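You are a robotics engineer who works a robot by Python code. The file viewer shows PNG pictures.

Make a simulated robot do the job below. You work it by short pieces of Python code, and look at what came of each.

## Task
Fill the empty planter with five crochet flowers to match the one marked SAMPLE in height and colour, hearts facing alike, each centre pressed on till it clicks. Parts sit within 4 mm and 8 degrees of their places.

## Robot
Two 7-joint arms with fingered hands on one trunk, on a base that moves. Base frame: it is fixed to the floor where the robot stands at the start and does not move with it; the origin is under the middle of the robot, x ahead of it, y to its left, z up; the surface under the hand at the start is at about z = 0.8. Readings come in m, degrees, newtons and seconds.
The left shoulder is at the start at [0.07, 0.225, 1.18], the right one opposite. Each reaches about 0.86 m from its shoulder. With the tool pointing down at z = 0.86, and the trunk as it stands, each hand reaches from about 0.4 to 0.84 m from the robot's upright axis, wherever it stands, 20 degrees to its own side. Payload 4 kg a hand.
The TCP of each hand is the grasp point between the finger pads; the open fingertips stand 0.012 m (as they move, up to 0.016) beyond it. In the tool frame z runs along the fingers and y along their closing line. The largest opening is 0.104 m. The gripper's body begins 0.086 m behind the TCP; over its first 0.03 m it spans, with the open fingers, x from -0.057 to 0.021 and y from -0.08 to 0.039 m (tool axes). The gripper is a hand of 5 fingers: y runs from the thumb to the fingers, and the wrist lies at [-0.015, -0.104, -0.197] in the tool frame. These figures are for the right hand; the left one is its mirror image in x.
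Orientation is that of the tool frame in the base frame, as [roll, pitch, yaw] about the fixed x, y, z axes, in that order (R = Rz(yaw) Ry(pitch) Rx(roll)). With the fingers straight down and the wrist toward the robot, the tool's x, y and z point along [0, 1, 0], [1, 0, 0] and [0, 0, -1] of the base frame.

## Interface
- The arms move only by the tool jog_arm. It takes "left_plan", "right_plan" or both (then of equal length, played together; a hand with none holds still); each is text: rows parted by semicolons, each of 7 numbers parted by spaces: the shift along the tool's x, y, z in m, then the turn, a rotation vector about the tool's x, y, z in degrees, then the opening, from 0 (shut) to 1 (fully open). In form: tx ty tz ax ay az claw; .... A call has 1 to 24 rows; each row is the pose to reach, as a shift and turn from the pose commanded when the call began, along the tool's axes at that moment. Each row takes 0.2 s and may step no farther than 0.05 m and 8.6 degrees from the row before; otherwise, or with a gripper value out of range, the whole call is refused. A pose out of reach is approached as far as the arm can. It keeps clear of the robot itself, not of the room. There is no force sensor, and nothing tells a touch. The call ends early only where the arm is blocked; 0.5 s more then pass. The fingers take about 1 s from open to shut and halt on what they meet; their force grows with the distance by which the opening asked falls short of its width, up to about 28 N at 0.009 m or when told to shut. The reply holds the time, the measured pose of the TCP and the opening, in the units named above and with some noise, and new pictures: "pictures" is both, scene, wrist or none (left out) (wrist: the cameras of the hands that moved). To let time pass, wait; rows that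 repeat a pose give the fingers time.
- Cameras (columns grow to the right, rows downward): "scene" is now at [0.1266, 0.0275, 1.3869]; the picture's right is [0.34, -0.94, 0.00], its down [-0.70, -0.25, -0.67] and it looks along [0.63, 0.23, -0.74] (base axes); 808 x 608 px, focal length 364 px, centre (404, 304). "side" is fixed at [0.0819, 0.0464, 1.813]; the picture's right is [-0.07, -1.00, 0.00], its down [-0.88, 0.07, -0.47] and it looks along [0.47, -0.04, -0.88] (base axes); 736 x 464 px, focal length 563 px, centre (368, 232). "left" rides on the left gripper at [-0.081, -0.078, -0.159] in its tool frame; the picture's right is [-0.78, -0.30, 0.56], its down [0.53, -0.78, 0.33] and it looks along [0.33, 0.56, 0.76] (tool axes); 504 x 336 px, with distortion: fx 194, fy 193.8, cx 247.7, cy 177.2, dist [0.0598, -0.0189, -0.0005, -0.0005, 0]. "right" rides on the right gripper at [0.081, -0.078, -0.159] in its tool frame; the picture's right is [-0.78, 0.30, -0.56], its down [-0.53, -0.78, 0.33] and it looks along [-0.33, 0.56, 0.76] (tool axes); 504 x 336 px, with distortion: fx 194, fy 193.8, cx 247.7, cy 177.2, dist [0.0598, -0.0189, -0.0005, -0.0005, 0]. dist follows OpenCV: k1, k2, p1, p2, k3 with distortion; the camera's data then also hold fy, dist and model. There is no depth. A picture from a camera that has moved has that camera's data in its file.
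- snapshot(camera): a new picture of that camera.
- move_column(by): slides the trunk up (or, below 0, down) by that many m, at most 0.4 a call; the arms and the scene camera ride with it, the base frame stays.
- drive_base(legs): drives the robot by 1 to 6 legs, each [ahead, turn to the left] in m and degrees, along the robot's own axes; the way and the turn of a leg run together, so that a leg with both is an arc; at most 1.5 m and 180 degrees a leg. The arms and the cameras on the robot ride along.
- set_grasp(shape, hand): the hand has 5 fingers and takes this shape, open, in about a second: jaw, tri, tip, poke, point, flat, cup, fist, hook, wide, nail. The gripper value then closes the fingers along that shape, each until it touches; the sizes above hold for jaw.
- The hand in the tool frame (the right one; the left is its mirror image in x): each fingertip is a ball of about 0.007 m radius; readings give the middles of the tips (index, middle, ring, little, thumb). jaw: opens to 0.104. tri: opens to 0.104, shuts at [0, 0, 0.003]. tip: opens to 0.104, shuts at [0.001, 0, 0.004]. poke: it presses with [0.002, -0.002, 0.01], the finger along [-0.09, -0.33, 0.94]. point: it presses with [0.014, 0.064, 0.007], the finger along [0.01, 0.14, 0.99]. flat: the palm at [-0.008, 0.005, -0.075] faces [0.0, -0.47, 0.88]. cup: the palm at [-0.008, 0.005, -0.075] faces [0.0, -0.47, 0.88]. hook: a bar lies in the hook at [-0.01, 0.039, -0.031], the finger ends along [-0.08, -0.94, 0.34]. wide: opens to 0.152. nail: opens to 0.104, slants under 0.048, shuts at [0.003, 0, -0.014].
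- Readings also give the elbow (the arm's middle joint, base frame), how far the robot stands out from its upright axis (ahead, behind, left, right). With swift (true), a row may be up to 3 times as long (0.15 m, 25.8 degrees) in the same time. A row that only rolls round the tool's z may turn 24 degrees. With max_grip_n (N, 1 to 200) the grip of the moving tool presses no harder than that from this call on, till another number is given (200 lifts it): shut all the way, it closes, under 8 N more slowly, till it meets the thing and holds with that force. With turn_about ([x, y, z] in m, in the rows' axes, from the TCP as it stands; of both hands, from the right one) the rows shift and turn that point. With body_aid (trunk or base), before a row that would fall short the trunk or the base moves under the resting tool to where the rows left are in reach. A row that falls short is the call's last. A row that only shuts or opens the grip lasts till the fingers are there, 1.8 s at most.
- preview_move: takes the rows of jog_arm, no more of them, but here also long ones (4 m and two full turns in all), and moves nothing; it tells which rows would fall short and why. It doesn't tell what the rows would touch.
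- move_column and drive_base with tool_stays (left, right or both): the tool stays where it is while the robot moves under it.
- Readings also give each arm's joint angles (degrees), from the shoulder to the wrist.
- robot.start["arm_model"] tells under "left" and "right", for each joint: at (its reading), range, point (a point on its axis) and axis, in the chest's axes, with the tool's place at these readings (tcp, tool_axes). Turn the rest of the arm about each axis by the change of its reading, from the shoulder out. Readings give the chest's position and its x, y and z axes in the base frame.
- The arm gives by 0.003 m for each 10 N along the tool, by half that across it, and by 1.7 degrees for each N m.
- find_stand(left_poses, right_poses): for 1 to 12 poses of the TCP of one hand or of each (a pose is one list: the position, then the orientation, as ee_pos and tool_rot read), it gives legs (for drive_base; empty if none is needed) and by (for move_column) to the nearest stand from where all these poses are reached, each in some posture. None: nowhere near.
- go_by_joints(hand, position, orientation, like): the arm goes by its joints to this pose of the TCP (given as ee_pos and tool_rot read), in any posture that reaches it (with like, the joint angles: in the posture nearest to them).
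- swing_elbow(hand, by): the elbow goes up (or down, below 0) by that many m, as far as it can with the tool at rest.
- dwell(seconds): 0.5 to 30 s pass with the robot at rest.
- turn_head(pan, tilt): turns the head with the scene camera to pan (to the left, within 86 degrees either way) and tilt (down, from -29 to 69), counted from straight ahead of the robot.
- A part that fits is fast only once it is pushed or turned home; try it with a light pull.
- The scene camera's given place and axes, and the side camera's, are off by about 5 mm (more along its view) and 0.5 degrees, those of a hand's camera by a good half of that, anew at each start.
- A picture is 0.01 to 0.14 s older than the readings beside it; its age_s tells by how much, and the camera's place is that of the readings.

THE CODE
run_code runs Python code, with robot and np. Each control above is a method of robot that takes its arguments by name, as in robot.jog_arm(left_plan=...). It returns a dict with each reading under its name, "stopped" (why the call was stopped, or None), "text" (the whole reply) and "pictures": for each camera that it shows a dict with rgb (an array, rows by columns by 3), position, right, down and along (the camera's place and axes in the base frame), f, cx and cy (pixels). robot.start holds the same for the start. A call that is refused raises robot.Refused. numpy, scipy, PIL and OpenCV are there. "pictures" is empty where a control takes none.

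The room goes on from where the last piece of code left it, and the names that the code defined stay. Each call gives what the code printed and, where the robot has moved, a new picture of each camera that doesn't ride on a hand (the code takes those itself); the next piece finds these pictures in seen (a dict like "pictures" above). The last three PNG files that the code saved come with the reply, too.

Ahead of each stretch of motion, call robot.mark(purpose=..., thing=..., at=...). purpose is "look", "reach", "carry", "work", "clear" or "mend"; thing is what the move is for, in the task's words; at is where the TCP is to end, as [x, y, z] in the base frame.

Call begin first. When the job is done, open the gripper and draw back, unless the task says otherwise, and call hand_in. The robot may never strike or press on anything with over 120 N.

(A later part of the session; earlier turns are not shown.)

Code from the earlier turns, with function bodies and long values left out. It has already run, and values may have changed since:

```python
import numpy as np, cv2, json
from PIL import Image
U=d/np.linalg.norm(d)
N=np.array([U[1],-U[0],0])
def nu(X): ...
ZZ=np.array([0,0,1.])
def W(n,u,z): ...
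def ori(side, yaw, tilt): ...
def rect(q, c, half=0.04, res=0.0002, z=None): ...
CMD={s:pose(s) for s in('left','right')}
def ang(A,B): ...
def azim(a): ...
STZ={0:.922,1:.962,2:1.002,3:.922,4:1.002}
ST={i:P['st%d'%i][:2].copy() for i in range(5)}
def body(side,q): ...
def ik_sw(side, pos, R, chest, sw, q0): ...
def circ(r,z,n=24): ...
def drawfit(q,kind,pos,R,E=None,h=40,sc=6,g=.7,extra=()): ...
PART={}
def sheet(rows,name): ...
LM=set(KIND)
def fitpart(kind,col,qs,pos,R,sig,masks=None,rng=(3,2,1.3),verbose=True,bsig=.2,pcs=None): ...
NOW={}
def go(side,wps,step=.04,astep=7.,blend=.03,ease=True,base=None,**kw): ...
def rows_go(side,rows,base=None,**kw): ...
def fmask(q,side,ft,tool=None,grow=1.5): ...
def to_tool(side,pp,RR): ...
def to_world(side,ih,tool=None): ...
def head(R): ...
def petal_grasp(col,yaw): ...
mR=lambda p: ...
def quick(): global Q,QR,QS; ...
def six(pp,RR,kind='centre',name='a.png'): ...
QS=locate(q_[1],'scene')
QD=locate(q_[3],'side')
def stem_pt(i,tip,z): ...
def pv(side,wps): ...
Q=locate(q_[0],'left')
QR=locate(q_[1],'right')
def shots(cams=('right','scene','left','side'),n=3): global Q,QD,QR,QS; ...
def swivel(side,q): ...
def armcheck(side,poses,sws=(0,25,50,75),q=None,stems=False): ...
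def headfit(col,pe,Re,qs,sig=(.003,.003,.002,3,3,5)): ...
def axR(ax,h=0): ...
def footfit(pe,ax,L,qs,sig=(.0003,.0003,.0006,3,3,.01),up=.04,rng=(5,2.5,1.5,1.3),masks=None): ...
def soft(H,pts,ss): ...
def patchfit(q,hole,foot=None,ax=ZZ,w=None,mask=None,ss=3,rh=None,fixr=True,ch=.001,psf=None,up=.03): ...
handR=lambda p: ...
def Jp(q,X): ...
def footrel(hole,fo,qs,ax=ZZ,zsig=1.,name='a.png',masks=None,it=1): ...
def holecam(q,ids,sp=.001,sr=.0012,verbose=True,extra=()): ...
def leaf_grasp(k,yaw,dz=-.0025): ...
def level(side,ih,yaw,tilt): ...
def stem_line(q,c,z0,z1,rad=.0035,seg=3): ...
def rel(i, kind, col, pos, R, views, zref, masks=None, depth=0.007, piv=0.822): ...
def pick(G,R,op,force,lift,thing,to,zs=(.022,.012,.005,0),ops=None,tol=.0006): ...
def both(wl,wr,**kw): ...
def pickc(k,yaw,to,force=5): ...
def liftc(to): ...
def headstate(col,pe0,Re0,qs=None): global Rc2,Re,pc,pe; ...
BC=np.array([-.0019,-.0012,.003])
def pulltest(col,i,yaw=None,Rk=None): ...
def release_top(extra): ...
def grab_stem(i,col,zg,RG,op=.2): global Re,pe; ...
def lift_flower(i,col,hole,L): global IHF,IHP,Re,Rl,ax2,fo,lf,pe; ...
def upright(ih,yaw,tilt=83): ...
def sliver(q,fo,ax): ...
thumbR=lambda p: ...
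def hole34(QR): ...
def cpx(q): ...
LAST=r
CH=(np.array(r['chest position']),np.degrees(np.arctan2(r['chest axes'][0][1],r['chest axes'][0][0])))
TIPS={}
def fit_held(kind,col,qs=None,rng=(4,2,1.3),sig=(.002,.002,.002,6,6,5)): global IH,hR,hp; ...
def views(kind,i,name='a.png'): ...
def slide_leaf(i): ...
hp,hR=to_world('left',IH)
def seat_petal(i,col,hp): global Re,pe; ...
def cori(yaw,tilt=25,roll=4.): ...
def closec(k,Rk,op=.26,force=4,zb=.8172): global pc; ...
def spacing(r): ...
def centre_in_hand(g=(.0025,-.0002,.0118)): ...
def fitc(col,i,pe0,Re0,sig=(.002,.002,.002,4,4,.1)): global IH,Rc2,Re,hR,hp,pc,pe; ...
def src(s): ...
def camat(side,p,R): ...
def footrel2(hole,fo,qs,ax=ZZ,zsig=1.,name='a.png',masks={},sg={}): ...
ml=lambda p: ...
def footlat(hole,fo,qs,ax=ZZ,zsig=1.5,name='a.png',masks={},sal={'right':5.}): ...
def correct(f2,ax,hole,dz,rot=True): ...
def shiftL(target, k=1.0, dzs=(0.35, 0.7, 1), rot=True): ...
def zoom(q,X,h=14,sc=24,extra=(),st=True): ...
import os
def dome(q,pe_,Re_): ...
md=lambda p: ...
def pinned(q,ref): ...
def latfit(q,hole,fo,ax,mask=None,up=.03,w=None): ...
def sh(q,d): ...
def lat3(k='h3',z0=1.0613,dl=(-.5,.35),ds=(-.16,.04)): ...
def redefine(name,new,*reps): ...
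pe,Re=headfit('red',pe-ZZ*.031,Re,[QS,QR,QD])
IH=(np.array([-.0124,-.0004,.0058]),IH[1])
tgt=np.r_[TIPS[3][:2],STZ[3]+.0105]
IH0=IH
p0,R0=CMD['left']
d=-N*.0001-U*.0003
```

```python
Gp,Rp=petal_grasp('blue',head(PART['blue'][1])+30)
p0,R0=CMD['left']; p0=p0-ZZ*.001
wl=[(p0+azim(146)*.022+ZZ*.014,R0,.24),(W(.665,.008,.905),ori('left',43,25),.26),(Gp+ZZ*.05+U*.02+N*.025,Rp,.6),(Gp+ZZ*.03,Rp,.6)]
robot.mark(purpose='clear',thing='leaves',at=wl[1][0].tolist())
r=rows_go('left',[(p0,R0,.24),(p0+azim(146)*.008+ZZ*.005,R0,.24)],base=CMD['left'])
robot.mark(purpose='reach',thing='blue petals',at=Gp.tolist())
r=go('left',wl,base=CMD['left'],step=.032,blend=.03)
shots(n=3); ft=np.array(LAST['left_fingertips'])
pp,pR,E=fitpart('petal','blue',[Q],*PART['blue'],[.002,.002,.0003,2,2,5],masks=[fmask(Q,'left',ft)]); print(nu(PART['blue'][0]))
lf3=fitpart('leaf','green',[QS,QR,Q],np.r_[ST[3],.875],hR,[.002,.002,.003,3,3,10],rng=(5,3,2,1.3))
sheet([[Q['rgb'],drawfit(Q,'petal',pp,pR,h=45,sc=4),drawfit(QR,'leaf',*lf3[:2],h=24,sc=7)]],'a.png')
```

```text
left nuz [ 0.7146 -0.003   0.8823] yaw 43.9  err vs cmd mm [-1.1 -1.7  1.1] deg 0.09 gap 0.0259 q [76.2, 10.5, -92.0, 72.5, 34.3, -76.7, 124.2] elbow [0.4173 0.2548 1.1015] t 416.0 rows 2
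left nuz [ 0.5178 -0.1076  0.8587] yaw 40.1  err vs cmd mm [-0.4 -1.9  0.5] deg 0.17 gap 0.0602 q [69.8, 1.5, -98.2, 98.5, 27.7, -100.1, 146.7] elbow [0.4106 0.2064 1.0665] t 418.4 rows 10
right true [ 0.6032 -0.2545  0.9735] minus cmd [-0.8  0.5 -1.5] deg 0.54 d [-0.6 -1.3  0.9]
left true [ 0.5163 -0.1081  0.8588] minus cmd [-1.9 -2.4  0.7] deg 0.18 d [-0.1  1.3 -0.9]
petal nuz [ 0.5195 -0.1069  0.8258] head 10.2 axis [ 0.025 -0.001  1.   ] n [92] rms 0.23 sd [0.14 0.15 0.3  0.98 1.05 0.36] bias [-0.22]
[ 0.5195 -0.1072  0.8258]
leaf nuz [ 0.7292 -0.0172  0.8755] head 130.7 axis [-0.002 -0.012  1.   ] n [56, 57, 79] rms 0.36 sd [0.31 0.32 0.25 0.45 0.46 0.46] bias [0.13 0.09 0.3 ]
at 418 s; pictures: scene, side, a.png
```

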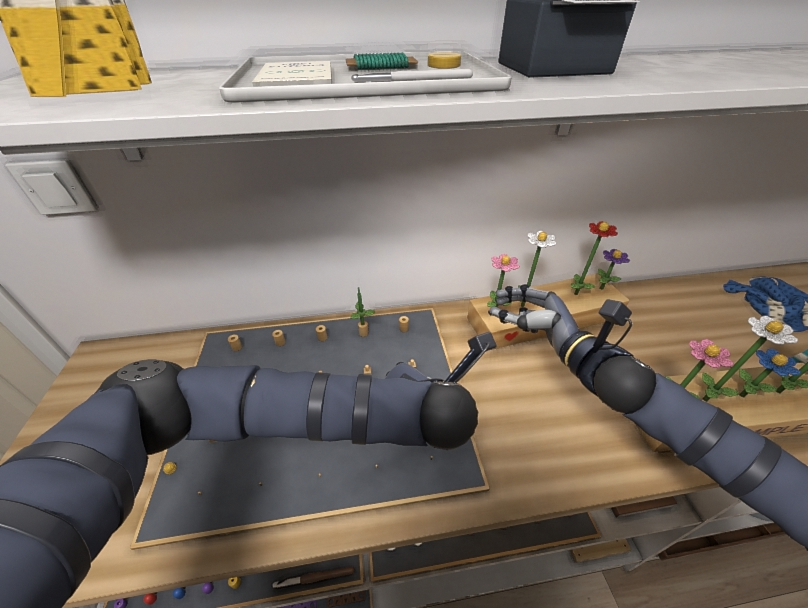

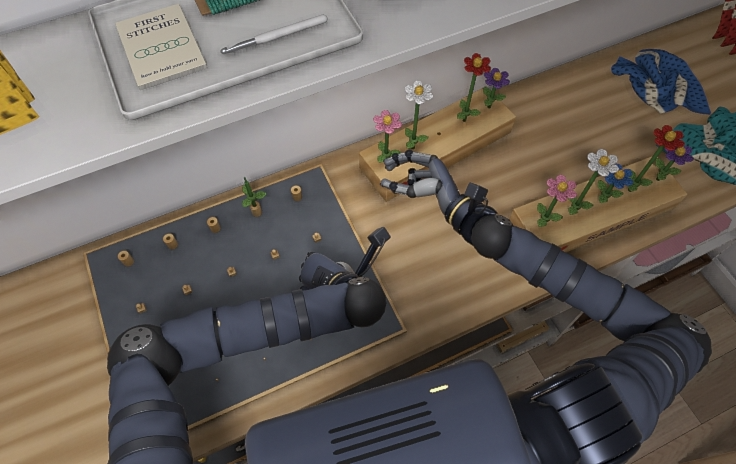

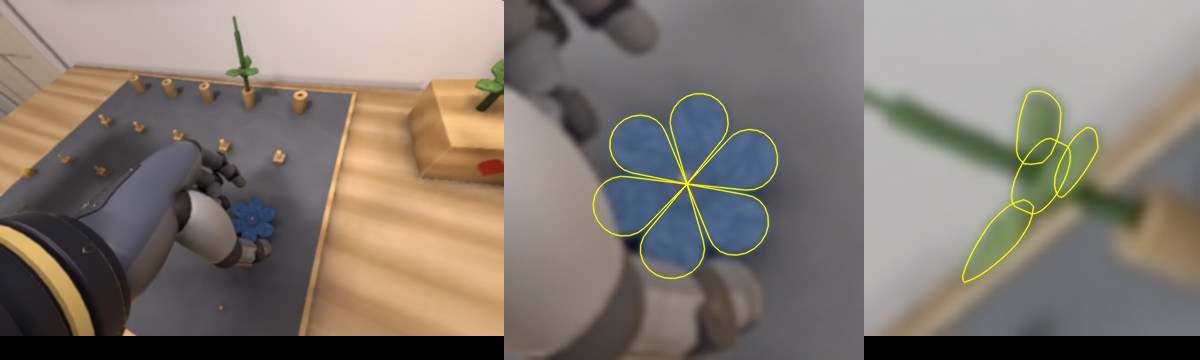

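```python
r=pick(Gp,Rp,.6,5,.03,'blue petals',np.r_[ST[3],.93],zs=(.02,.011,.004,0))
LM.discard('blue')
if r:
    shots(('left',),n=3); IH=to_tool('left',PART['blue'][0]+ZZ*.03,PART['blue'][1]); E=fit_held('petal','blue',[Q],sig=(.002,.002,.0007,3,3,5)); print(spacing(LAST))
    sheet([[drawfit(Q,'petal',hp,hR,h=45,sc=6)]],'a.png')
```

```text
left nuz [ 0.5193 -0.104   0.8288] yaw 40.2  err vs cmd mm [1.  1.8 0.6] deg 0.25 gap 0.0602 q [66.9, 1.8, -100.2, 95.9, 24.7, -97.3, 147.1] elbow [0.4049 0.2063 1.0524] t 419.4 rows 4
left true [ 0.518  -0.105   0.8276] minus cmd [-0.2  0.8 -0.5] deg 0.25 d [0.6 1.8 0.1]
off mm [ 0.23 -0.77  0.54]
left nuz [ 0.5198 -0.1058  0.8296] yaw 39.8  err vs cmd mm [ 1.6 -0.   1.5] deg 0.50 gap 0.0474 q [67.0, 1.9, -100.5, 96.2, 24.2, -97.0, 147.1] elbow [0.4048 0.211  1.0496] t 420.9 rows 2
[0.0005, 0.03, 0.0042] [0.0004, -0.0326, 0.0029]
left nuz [ 0.5185 -0.1055  0.8589] yaw 39.7  err vs cmd mm [0.2 0.2 0.8] deg 0.50 gap 0.0474 q [69.4, 2.3, -98.2, 98.9, 26.7, -99.7, 146.1] elbow [0.4117 0.2133 1.0632] t 422.2 rows 4
left true [ 0.5183 -0.1054  0.8591] minus cmd [0.1 0.3 1. ] deg 0.49 d [-0.1  0.  -0.2]
petal nuz [ 0.5203 -0.1067  0.8562] head 11.9 axis [0.045 0.019 0.999] n [99] rms 0.37 sd [0.18 0.26 0.64 0.82 0.84 0.32] bias [-0.08]
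in hand [-0.0007  0.0007  0.0036]
62.6
at 422 s; pictures: scene, side, a.png
```

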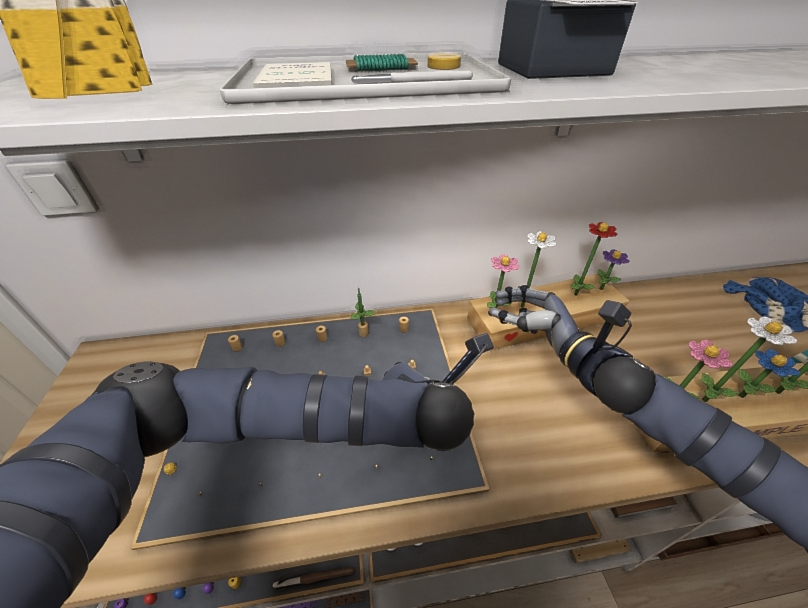

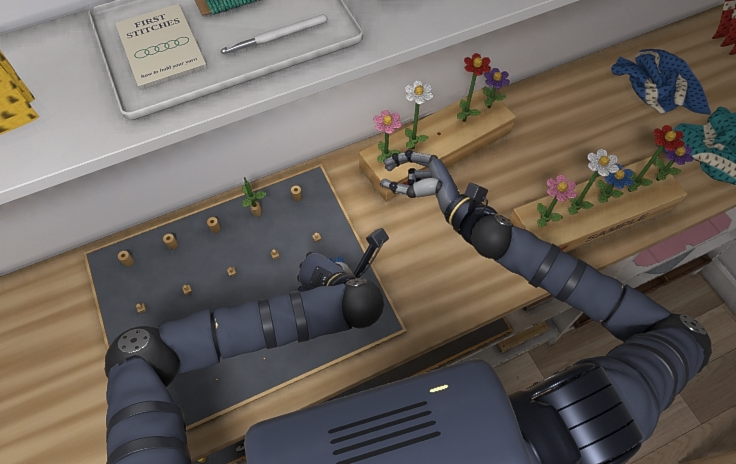

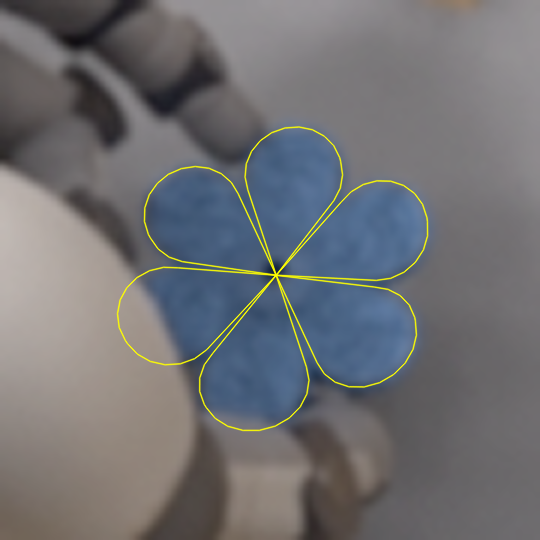

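```python
a_=ZZ+N*.018+U*.012; IH=to_tool('left',hp,axR(a_/np.linalg.norm(a_),head(hR))) if abs(head(axR(ZZ,10))-10)<.1 else IH
RH=level('left',IH,24,25); tgt=TIPS[3]+ZZ*.014; H=tgt-RH@IH[0]; print(nu(H))
wl=[(W(.55,-.095,.895),level('left',IH,38,25),0),(W(.675,-.035,H[2]+.002),RH,0),(H,RH,0)]; print(pv('left',wl))
r=go('left',wl,step=.032,blend=.03)
shots(n=4); E=fit_held('petal','blue'); views('petal',3)
off=rel(3,'petal','blue',hp,hR,[(QS,.895,.918),(QR,.895,.918)],STZ[3]+.0175); print(nu(hp-TIPS[3])*1000,spacing(LAST))
```

```text
[ 0.7286 -0.0152  0.9564]
every row is in reach
left nuz [ 0.7303 -0.0133  0.9564] yaw 24.1  err vs cmd mm [ 1.6  1.8 -0. ] deg 0.41 gap 0.0475 q [82.5, 16.2, -88.9, 76.1, 43.1, -64.5, 103.1] elbow [0.4215 0.2903 1.1437] t 424.8 rows 10
right true [ 0.6032 -0.2545  0.9737] minus cmd [-0.8  0.5 -1.3] deg 0.54 d [-0.7 -1.4  0.7]
left true [ 0.7291 -0.0143  0.9562] minus cmd [ 0.5  0.9 -0.2] deg 0.40 d [ 0.8  1.  -0.7]
petal nuz [ 0.7307 -0.0162  0.9524] head -3.6 axis [-0.004 -0.012  1.   ] n [96, 24, 37] rms 0.18 sd [0.11 0.11 0.19 0.55 0.58 0.28] bias [ 0.07 -0.05 -0.01]
in hand [-0.0005  0.0005  0.0045]
scene az 1 part -0.54 stem -0.23 [-0.29 -0.07] n 39
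right az 48 part -0.30 stem -0.57 [-0.45 -0.54 -0.33] n 46
part - stem mm [0.61 0.3 ] stem lean [-0.54  0.23] sd [0.46 0.28]
[ 0.4115  0.6937 12.896 ] 62.6
at 425 s; pictures: scene, side, a.png
```

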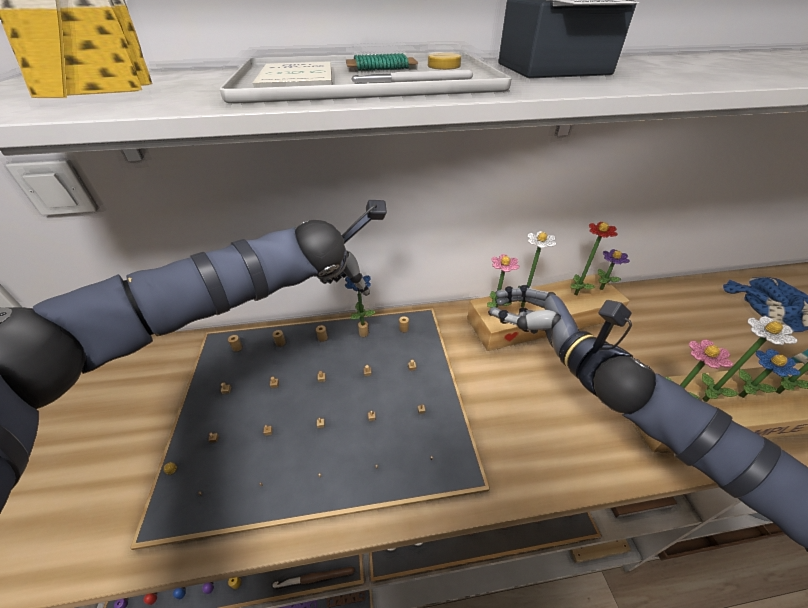

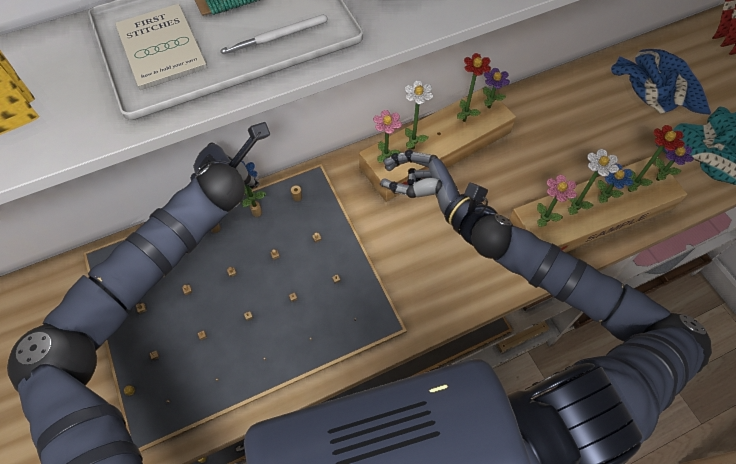

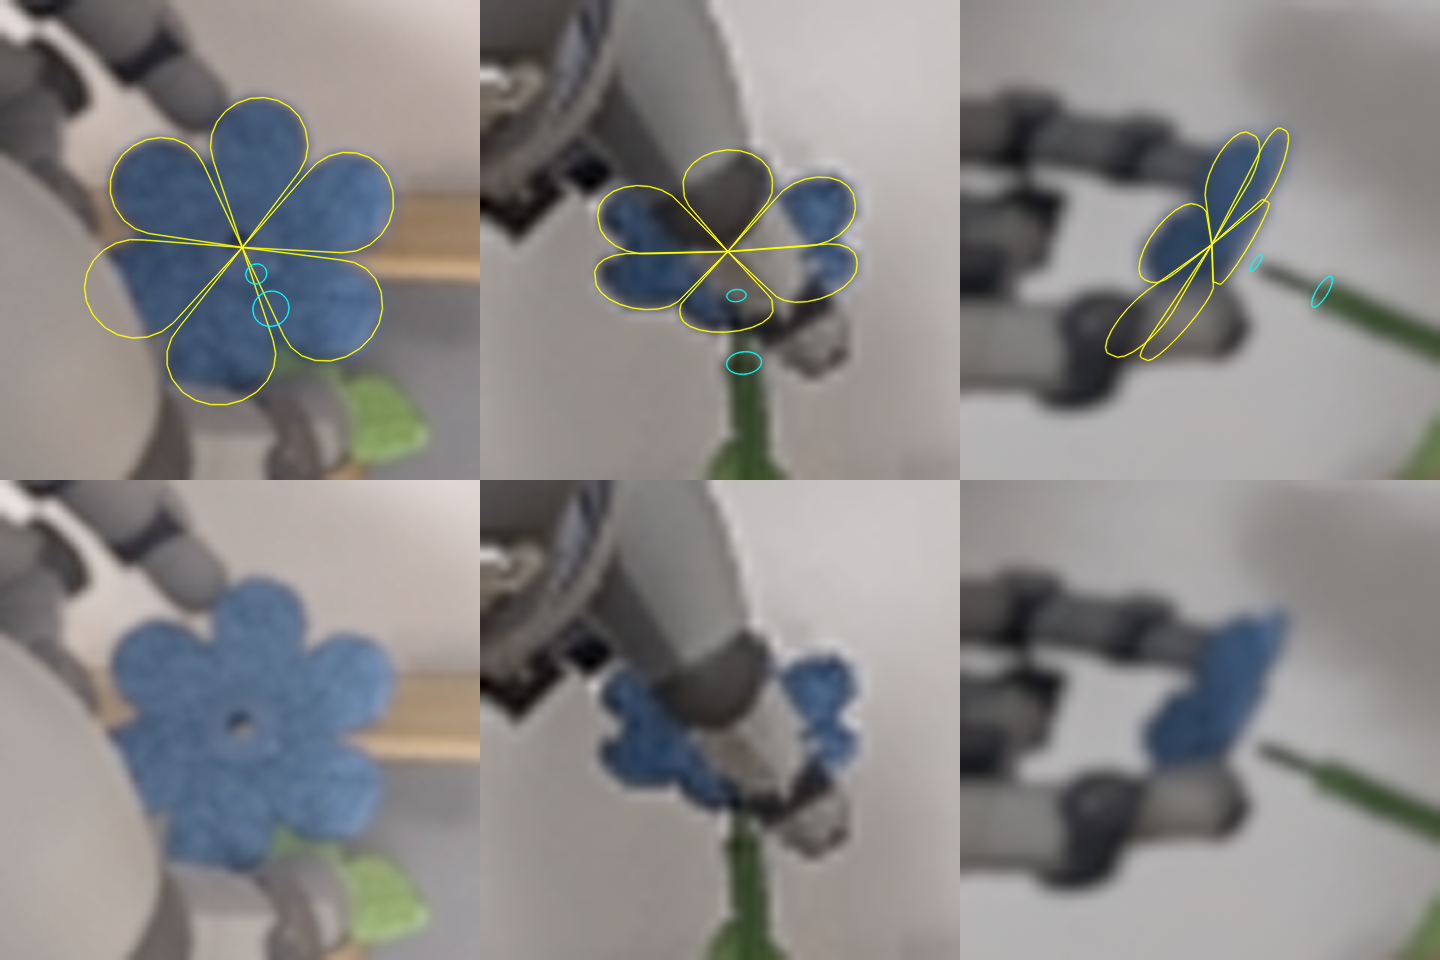

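```python
IH0=IH; p0,R0=CMD['left']; d=-N*.0007-U*.0004
r=rows_go('left',[(p0+d-ZZ*z,R0,0) for z in(.0015,.006,.0115)],base=CMD['left'])
shots(n=3); E=fit_held('petal','blue'); views('petal',3); print('slip mm',(IH[0]-IH0[0])*1000,'deg',ang(IH[1],IH0[1]),nu(hp-TIPS[3])*1000,spacing(LAST))
```

```text
left nuz [ 0.7293 -0.0162  0.9457] yaw 24.1  err vs cmd mm [ 1.4 -0.7  0.8] deg 0.36 gap 0.0475 q [82.4, 16.0, -90.5, 75.9, 42.7, -63.4, 104.5] elbow [0.4215 0.2918 1.1387] t 425.9 rows 3
right true [ 0.6032 -0.2546  0.9738] minus cmd [-0.8  0.4 -1.2] deg 0.53 d [-0.6 -1.4  0.6]
left true [ 0.7282 -0.0155  0.9453] minus cmd [0.2 0.  0.3] deg 0.37 d [-0.7  1.1 -0.1]
petal nuz [ 0.7299 -0.0174  0.9411] head -3.5 axis [-0.013 -0.017  1.   ] n [96, 22, 33] rms 0.22 sd [0.12 0.12 0.2  0.57 0.61 0.29] bias [ 0.02 -0.06 -0.06]
in hand [-0.0004  0.0007  0.0048]
slip mm [0.14   0.1698 0.3265] deg 0.5311130204128858 [-0.3564 -0.5266  1.5754] 62.6
at 426 s; pictures: scene, side, a.png
```

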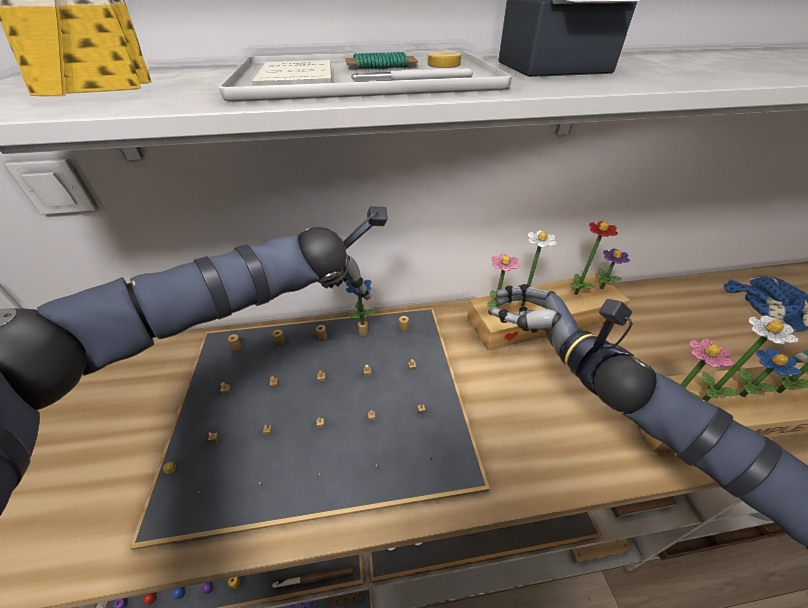

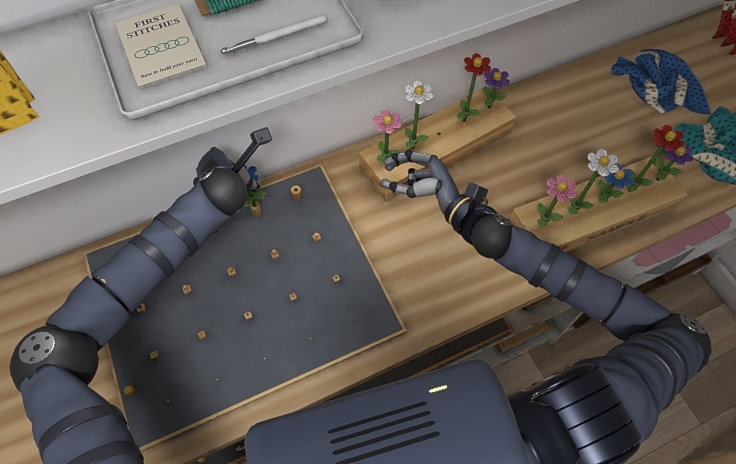

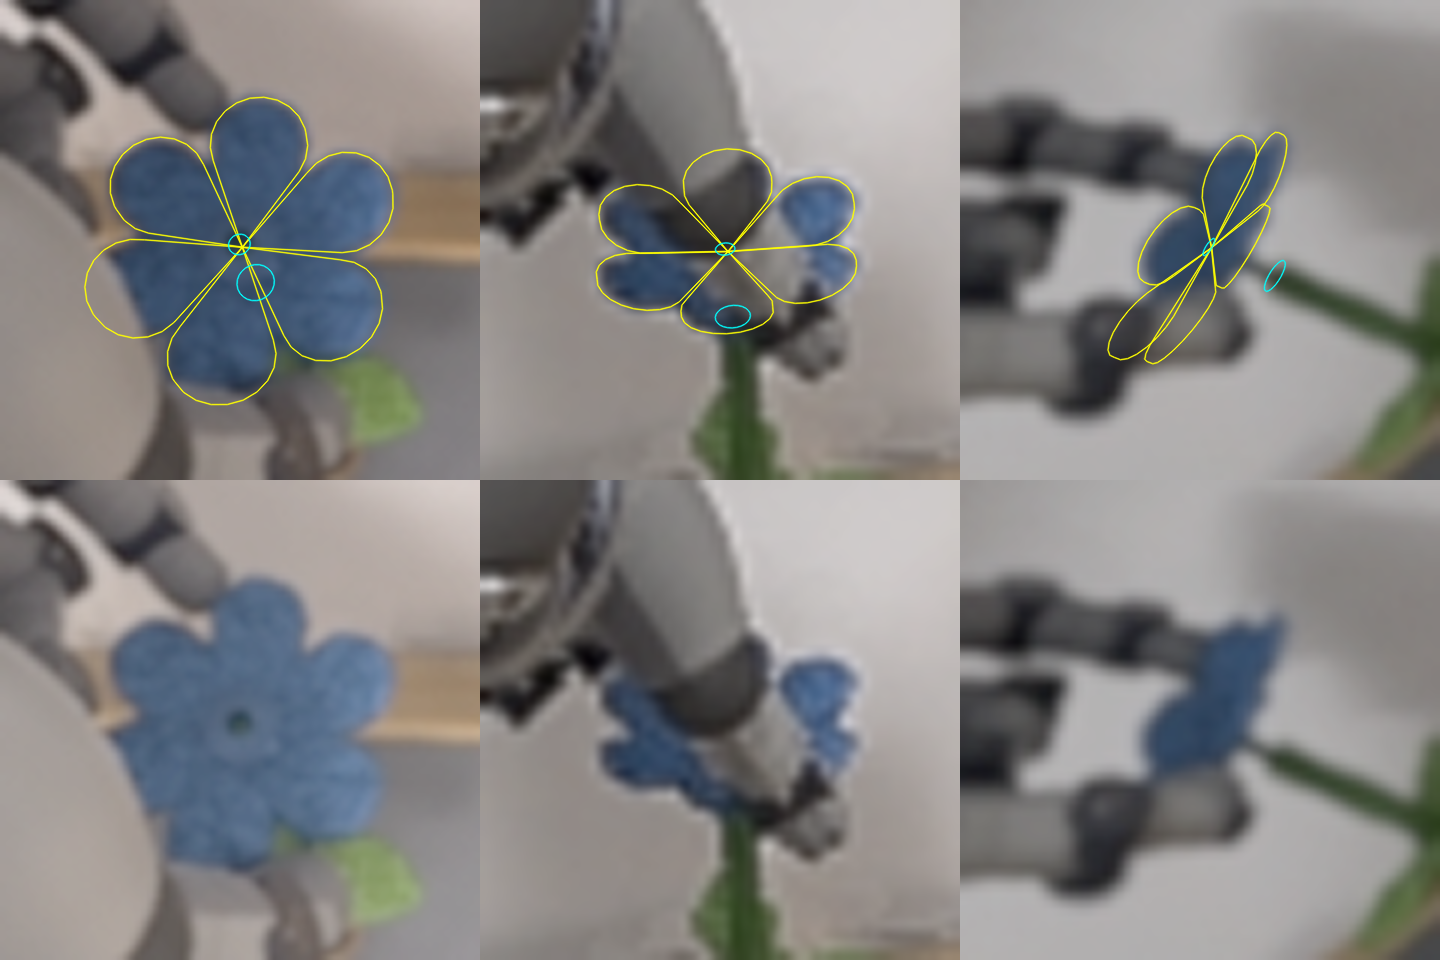

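```python
seat_petal(3,'blue',hp); pe0,Re0=pe.copy(),Re.copy()
Rk=cori(0,roll=1.5); G=np.r_[PART['c3'][0][:2],.8172]-Rk@BC
print(pv('left',[(W(.68,.03,.96),ori('left',20,25),.5),(G+ZZ*.03,Rk,.26),(G,Rk,.26)]))
qq,e=ik_sw('left',G,Rk,CH,swivel('left',np.array(LAST['left_joint angles'])),np.array(LAST['left_joint angles'])); print(qq.round(),{k:v.round(3) for k,v in body('left',qq).items()})
pc,_,El=fitpart('centre','yellow',[QS],*PART['c3'],[.002,.002,.0002,1,1,.1])
Image.fromarray(rect(QS,PART['c3'][0],half=.04,res=.0002,z=.811)).save('b.png')
```

```text
left nuz [ 0.7291 -0.0145  0.9337] yaw 24.1  err vs cmd mm [ 1.2  1.1 -0.5] deg 0.39 gap 0.0475 q [81.3, 15.9, -90.7, 75.5, 41.6, -62.8, 104.9] elbow [0.4208 0.2891 1.1327] t 427.1 rows 4
left nuz [ 0.7278 -0.0141  0.9623] yaw 24.2  err vs cmd mm [-0.1  1.4  1.1] deg 0.41 gap 0.0635 q [83.3, 16.3, -89.0, 76.6, 43.7, -65.1, 103.2] elbow [0.4208 0.2906 1.1438] t 429.0 rows 3
right true [ 0.603  -0.2548  0.9737] minus cmd [-1.   0.2 -1.3] deg 0.54 d [-0.6 -1.4  0.6]
left true [ 0.7279 -0.0143  0.9623] minus cmd [-0.1  1.3  1.1] deg 0.41 d [ 0.2 -0.  -0. ]
petal nuz [ 0.7299 -0.0166  0.93  ] head -3.7 axis [ 0.005 -0.021  1.   ] n [93, 27, 64] rms 0.22 sd [0.12 0.11 0.17 0.52 0.47 0.31] bias [-0.03 -0.16 -0.16]
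every row is in reach
[-15.  70.  -8. 114.  64. -32.  33.] {'tcp': array([0.477, 0.313, 0.819]), 'cam': array([0.394, 0.307, 0.995]), 'wrist': array([0.368, 0.41 , 0.989]), 'elbow': array([0.091, 0.527, 1.066]), 'thumb': array([0.417, 0.313, 0.818]), 'fing': array([0.542, 0.331, 0.812])}
centre nuz [0.4758 0.31   0.8092] head -0.3 axis [-0.002  0.001  1.   ] n [39] rms 0.14 sd [0.19 0.27 0.2  0.99 0.98 0.1 ] bias [0.]
at 429 s; pictures: scene, side, a.png, b.png
```

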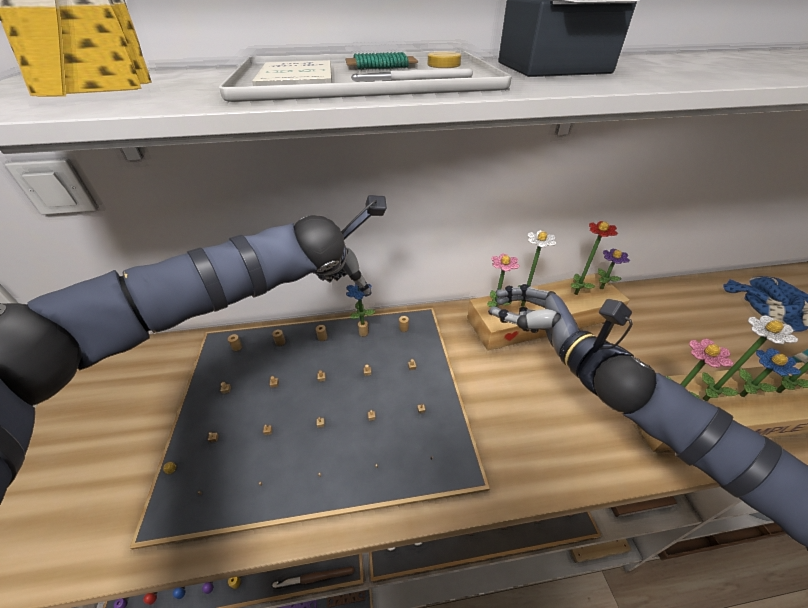

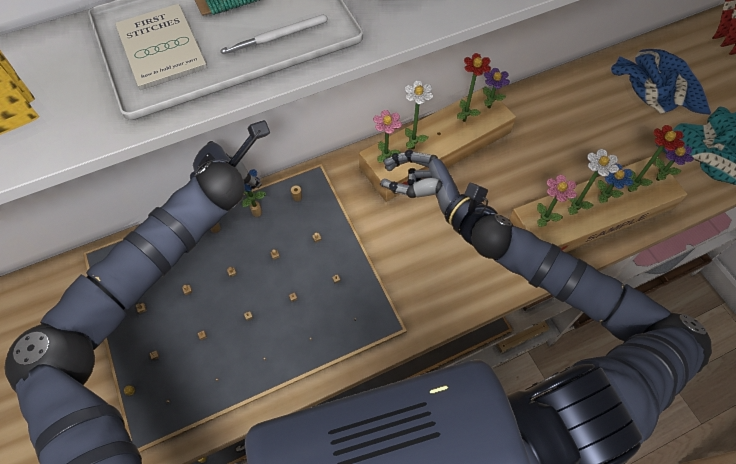

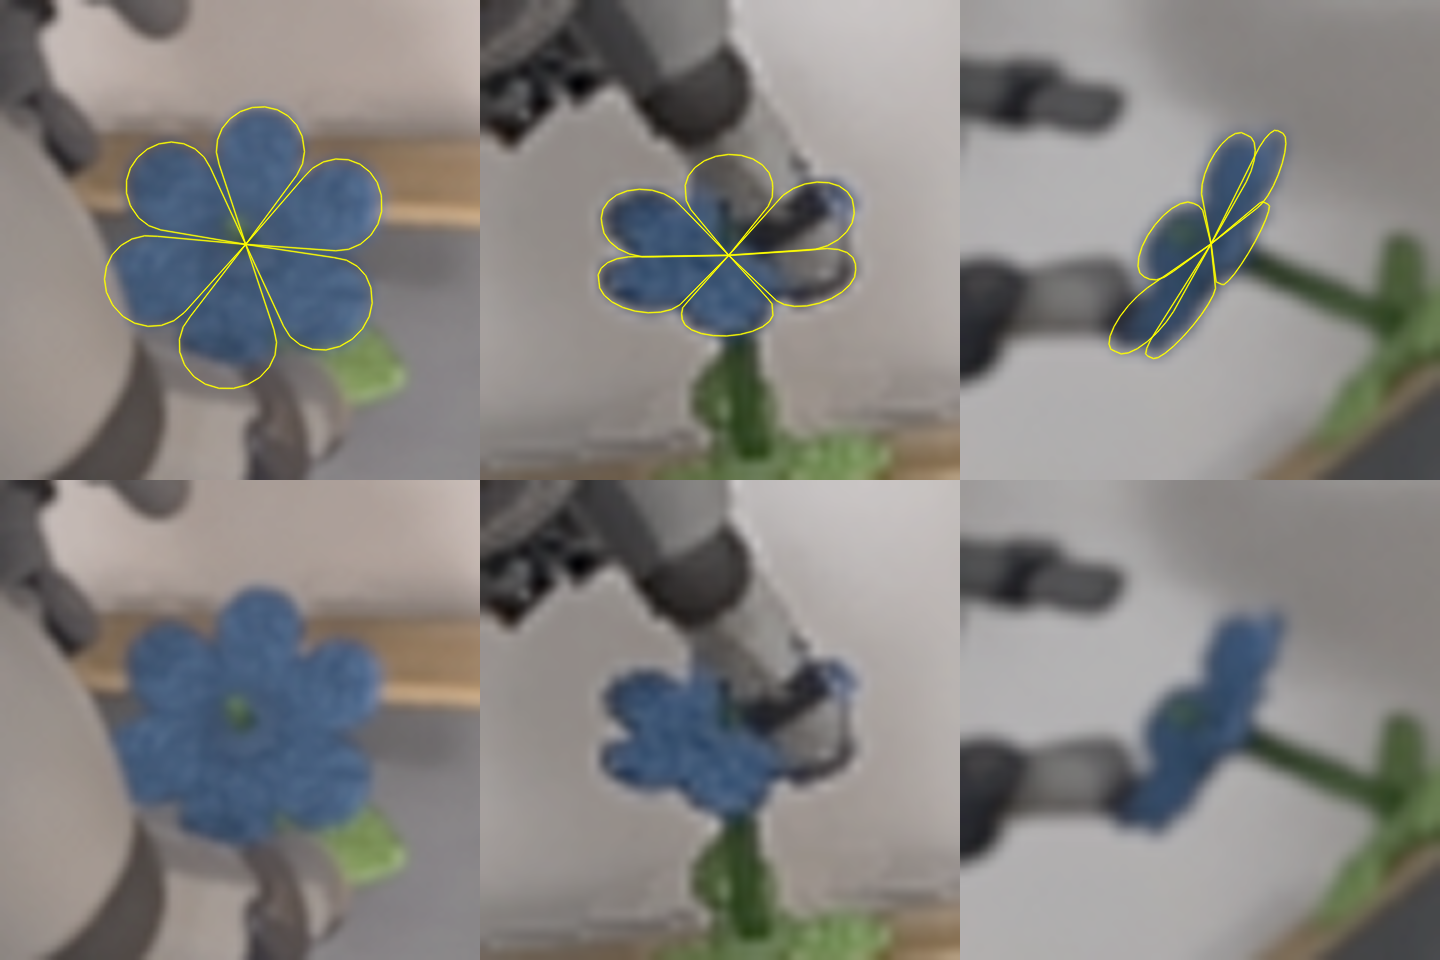

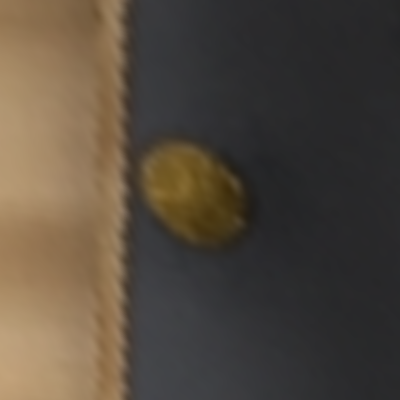

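```python
robot.mark(purpose='reach',thing='yellow centre',at=G.tolist())
r=go('left',[(W(.685,.035,.962),ori('left',20,25),.5),(G+ZZ*.055+N*.012-U*.015,Rk,.26),(G+ZZ*.028,Rk,.26)],step=.038,blend=.035)
shots(('left','scene','right'),n=3); ft=np.array(LAST['left_fingertips'])
pc,_,El=fitpart('centre','yellow',[Q],*PART['c3'],[.002,.002,.0002,1,1,.1],masks=[fmask(Q,'left',ft)])
pe1,Re1=headfit('blue',pe0,Re0,[QS,QR])
sheet([[Q['rgb'],drawfit(Q,'centre',pc,np.eye(3),h=24,sc=8)]],'a.png')
```

```text
left nuz [0.4769 0.3112 0.8449] yaw 0.0  err vs cmd mm [ 0.1 -1.7 -2.3] deg 0.45 gap 0.0276 q [70.0, 87.0, -102.9, 117.0, 57.4, -17.1, 56.0] elbow [0.1338 0.5466 1.1678] t 432.2 rows 14
left true [0.4776 0.3124 0.8437] minus cmd [ 0.8 -0.5 -3.5] deg 0.44 d [-1.1  0.5  1.4]
right true [ 0.6032 -0.2543  0.9737] minus cmd [-0.8  0.7 -1.3] deg 0.54 d [-0.7 -1.3  0.9]
centre nuz [0.4759 0.3106 0.8092] head -0.3 axis [-0. -0.  1.] n [23] rms 0.19 sd [0.33 0.2  0.2  0.99 1.   0.1 ] bias [-0.1]
petal nuz [ 0.7299 -0.017   0.9301] head -3.9 axis [-0.007 -0.009  1.   ] n [66, 70] rms 0.21 sd [0.25 0.26 0.19 0.56 0.48 0.62] bias [-0.04 -0.07]
at 432 s; pictures: scene, side, a.png
```

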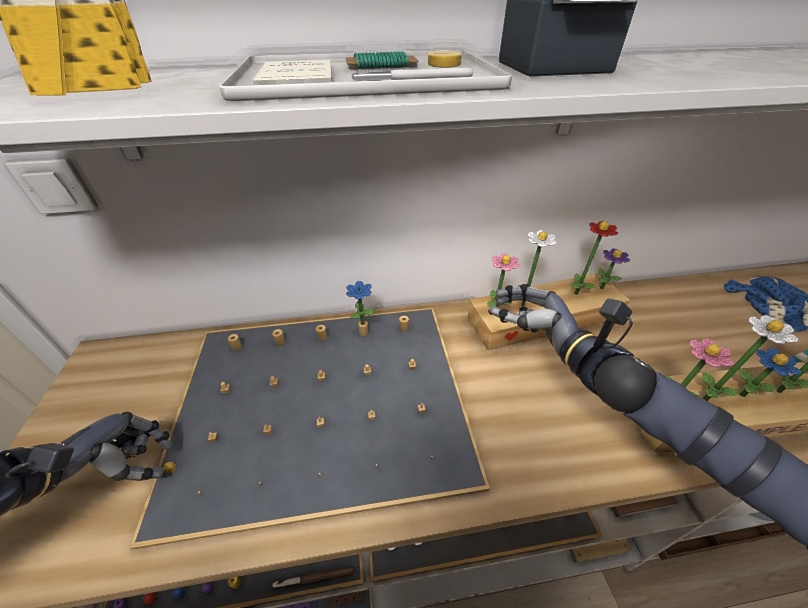

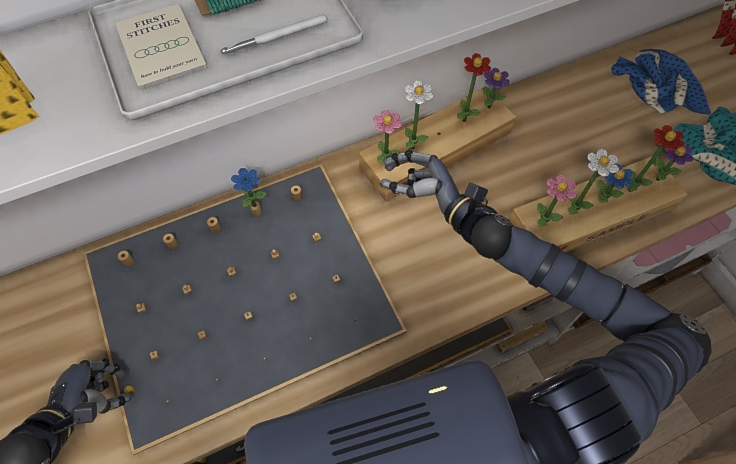

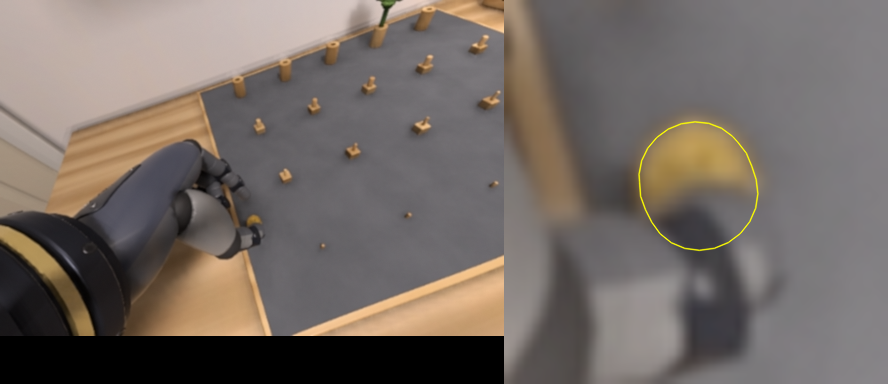

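```python
LM.discard('c3')
r=closec2('c3',Rk,zb=.8169)
```

```text
left nuz [0.4774 0.314  0.8211] yaw 0.2  err vs cmd mm [0.7 1.1 2.2] deg 0.37 gap 0.0277 q [66.5, 84.9, -103.1, 114.7, 48.6, -14.5, 63.3] elbow [0.1457 0.5468 1.1593] t 433.5 rows 5
left true [0.4765 0.313  0.8212] minus cmd [-0.3  0.1  2.4] deg 0.35 d [ 1.1  0.3 -0.7]
centre nuz [0.4755 0.3101 0.8092] head -0.3 axis [0.001 0.    1.   ] n [42] rms 0.27 sd [0.19 0.13 0.2  0.96 0.99 0.1 ] bias [0.08]
off mm [ 0.21  0.13 -2.4 ] in tool [1.13 0.15 2.13]
left nuz [0.4763 0.3119 0.8212] yaw -0.0  err vs cmd mm [-0.7 -1.1  4.4] deg 0.09 gap 0.0087 q [66.8, 84.8, -103.3, 114.5, 50.0, -14.6, 62.2] elbow [0.1475 0.5419 1.1579] t 435.2 rows 2
[-0.0012, 0.0087, 0.005] [-0.0018, -0.0165, 0.0035]
left true [0.476  0.3127 0.8209] minus cmd [-1.  -0.3  4.1] deg 0.08 d [-0.6  0.7 -0. ]
centre nuz [0.4733 0.3109 0.8092] head -20.6 axis [-0.001  0.     1.   ] n [17] rms 0.19 sd [0.5  0.23 0.2  0.99 1.   0.1 ] bias [-0.07]
tips [array([0.4847, 0.3091, 0.8185]), array([0.4595, 0.3091, 0.8194])] in hand [ 0.0032 -0.0029  0.0114]
at 435 s; pictures: scene, side, a.png
```

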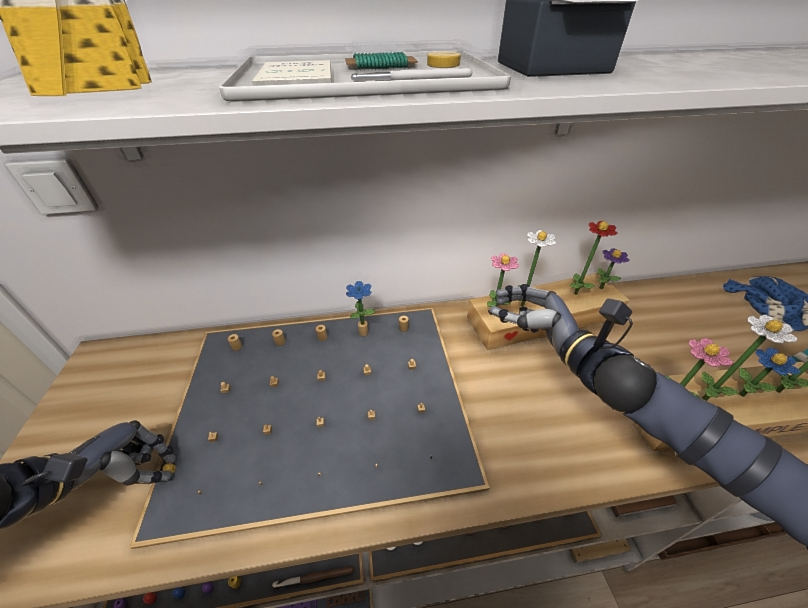

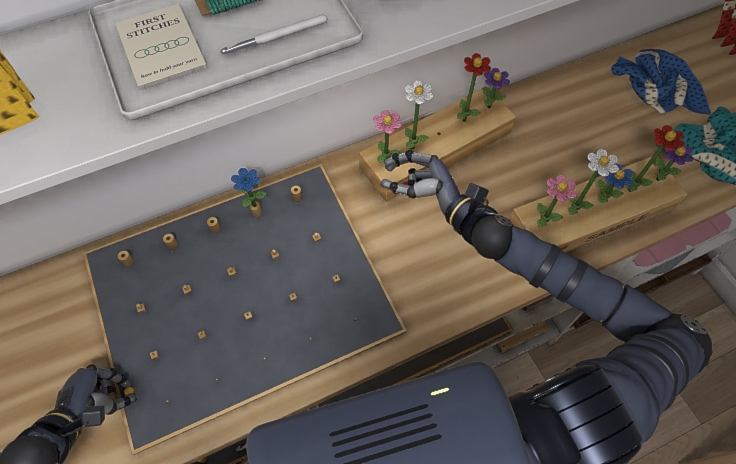

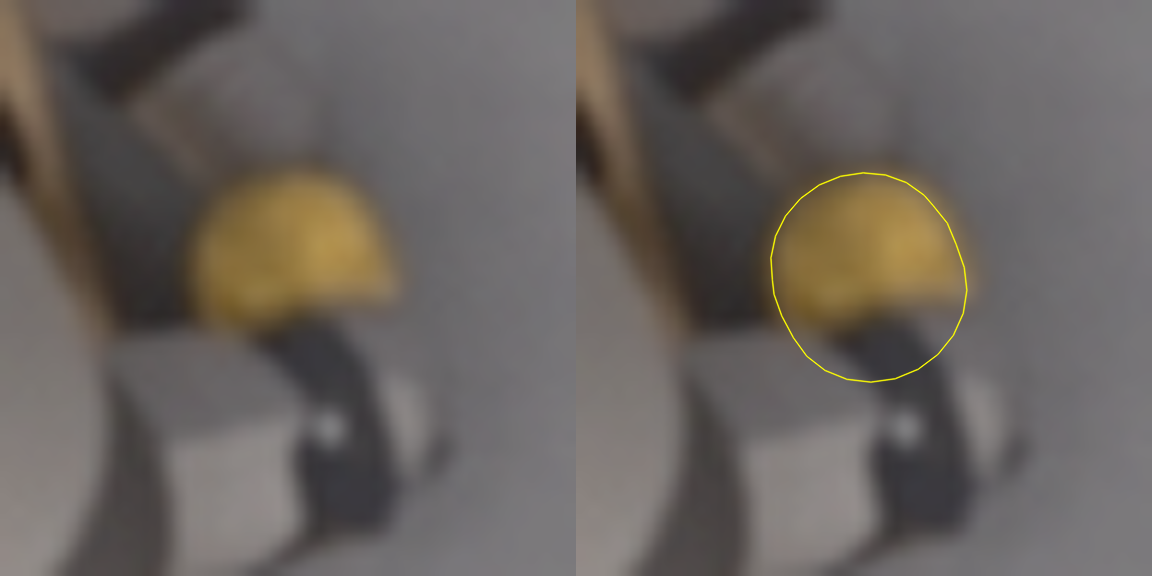

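```python
robot.mark(purpose='carry',thing='yellow centre',at=np.r_[ST[3],.9425].tolist())
p0,R0=CMD['left']
r=rows_go('left',[(p0+ZZ*z,R0,0) for z in(.005,.012,.022,.032)],base=CMD['left'],max_grip_n=2.5)
ih=centre_in_hand((.003,-.002,.0118)); print(ih, r['left_fingertips'])
shots(('scene','side'),n=3); pc,Rc2=to_world('left',ih)
pc,Rc2,El=fitpart('centre','yellow',[Q,QS,QD],pc,np.eye(3),[.002,.002,.002,6,6,.1],masks=[fmask(Q,'left',np.array(LAST['left_fingertips'])),None,None],rng=(4,2,1.3))
sheet([[drawfit(q,k,pc,Rc2,h=h,sc=s) for q,h,s in((Q,24,8),(QS,16,12),(QD,16,12))] for k in(None,'centre')],'a.png'); os.remove('b.png')
```

```text
left nuz [0.4779 0.313  0.8496] yaw 0.1  err vs cmd mm [ 0.9 -0.   0.7] deg 0.25 gap 0.0078 q [69.8, 87.5, -101.6, 117.5, 58.9, -18.4, 54.5] elbow [0.1333 0.5477 1.1638] t 436.5 rows 4
left true [0.4777 0.313  0.8493] minus cmd [0.7 0.  0.5] deg 0.23 d [0.  0.4 0.1]
centre nuz [0.4756 0.3114 0.8372] head -20.6 axis [-0.003  0.006  1.   ] n [17] rms 0.13 sd [0.49 0.26 0.49 1.9  1.97 0.1 ] bias [-0.1]
in hand [ 0.0036 -0.0024  0.0116] 17 yellow 73 spacing 24.9
(array([ 0.0036, -0.0024,  0.0116]), array([[-0.3131,  0.8547, -0.4142],
       [ 0.9351,  0.3537,  0.0232],
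       [ 0.1663, -0.38  , -0.9099]])) [[-0.0012, 0.0087, 0.005], [0.0095, -0.0026, -0.0532], [0.0251, -0.0053, -0.0611], [0.037, -0.0078, -0.0662], [-0.0004, -0.0162, 0.0028]]
centre nuz [0.4761 0.3114 0.8355] head -20.6 axis [-0.067  0.028  0.997] n [17, 26, 25] rms 0.21 sd [0.38 0.33 0.51 3.69 4.21 0.1 ] bias [ 0.05 -0.16 -0.1 ]
at 437 s; pictures: scene, side, a.png
```

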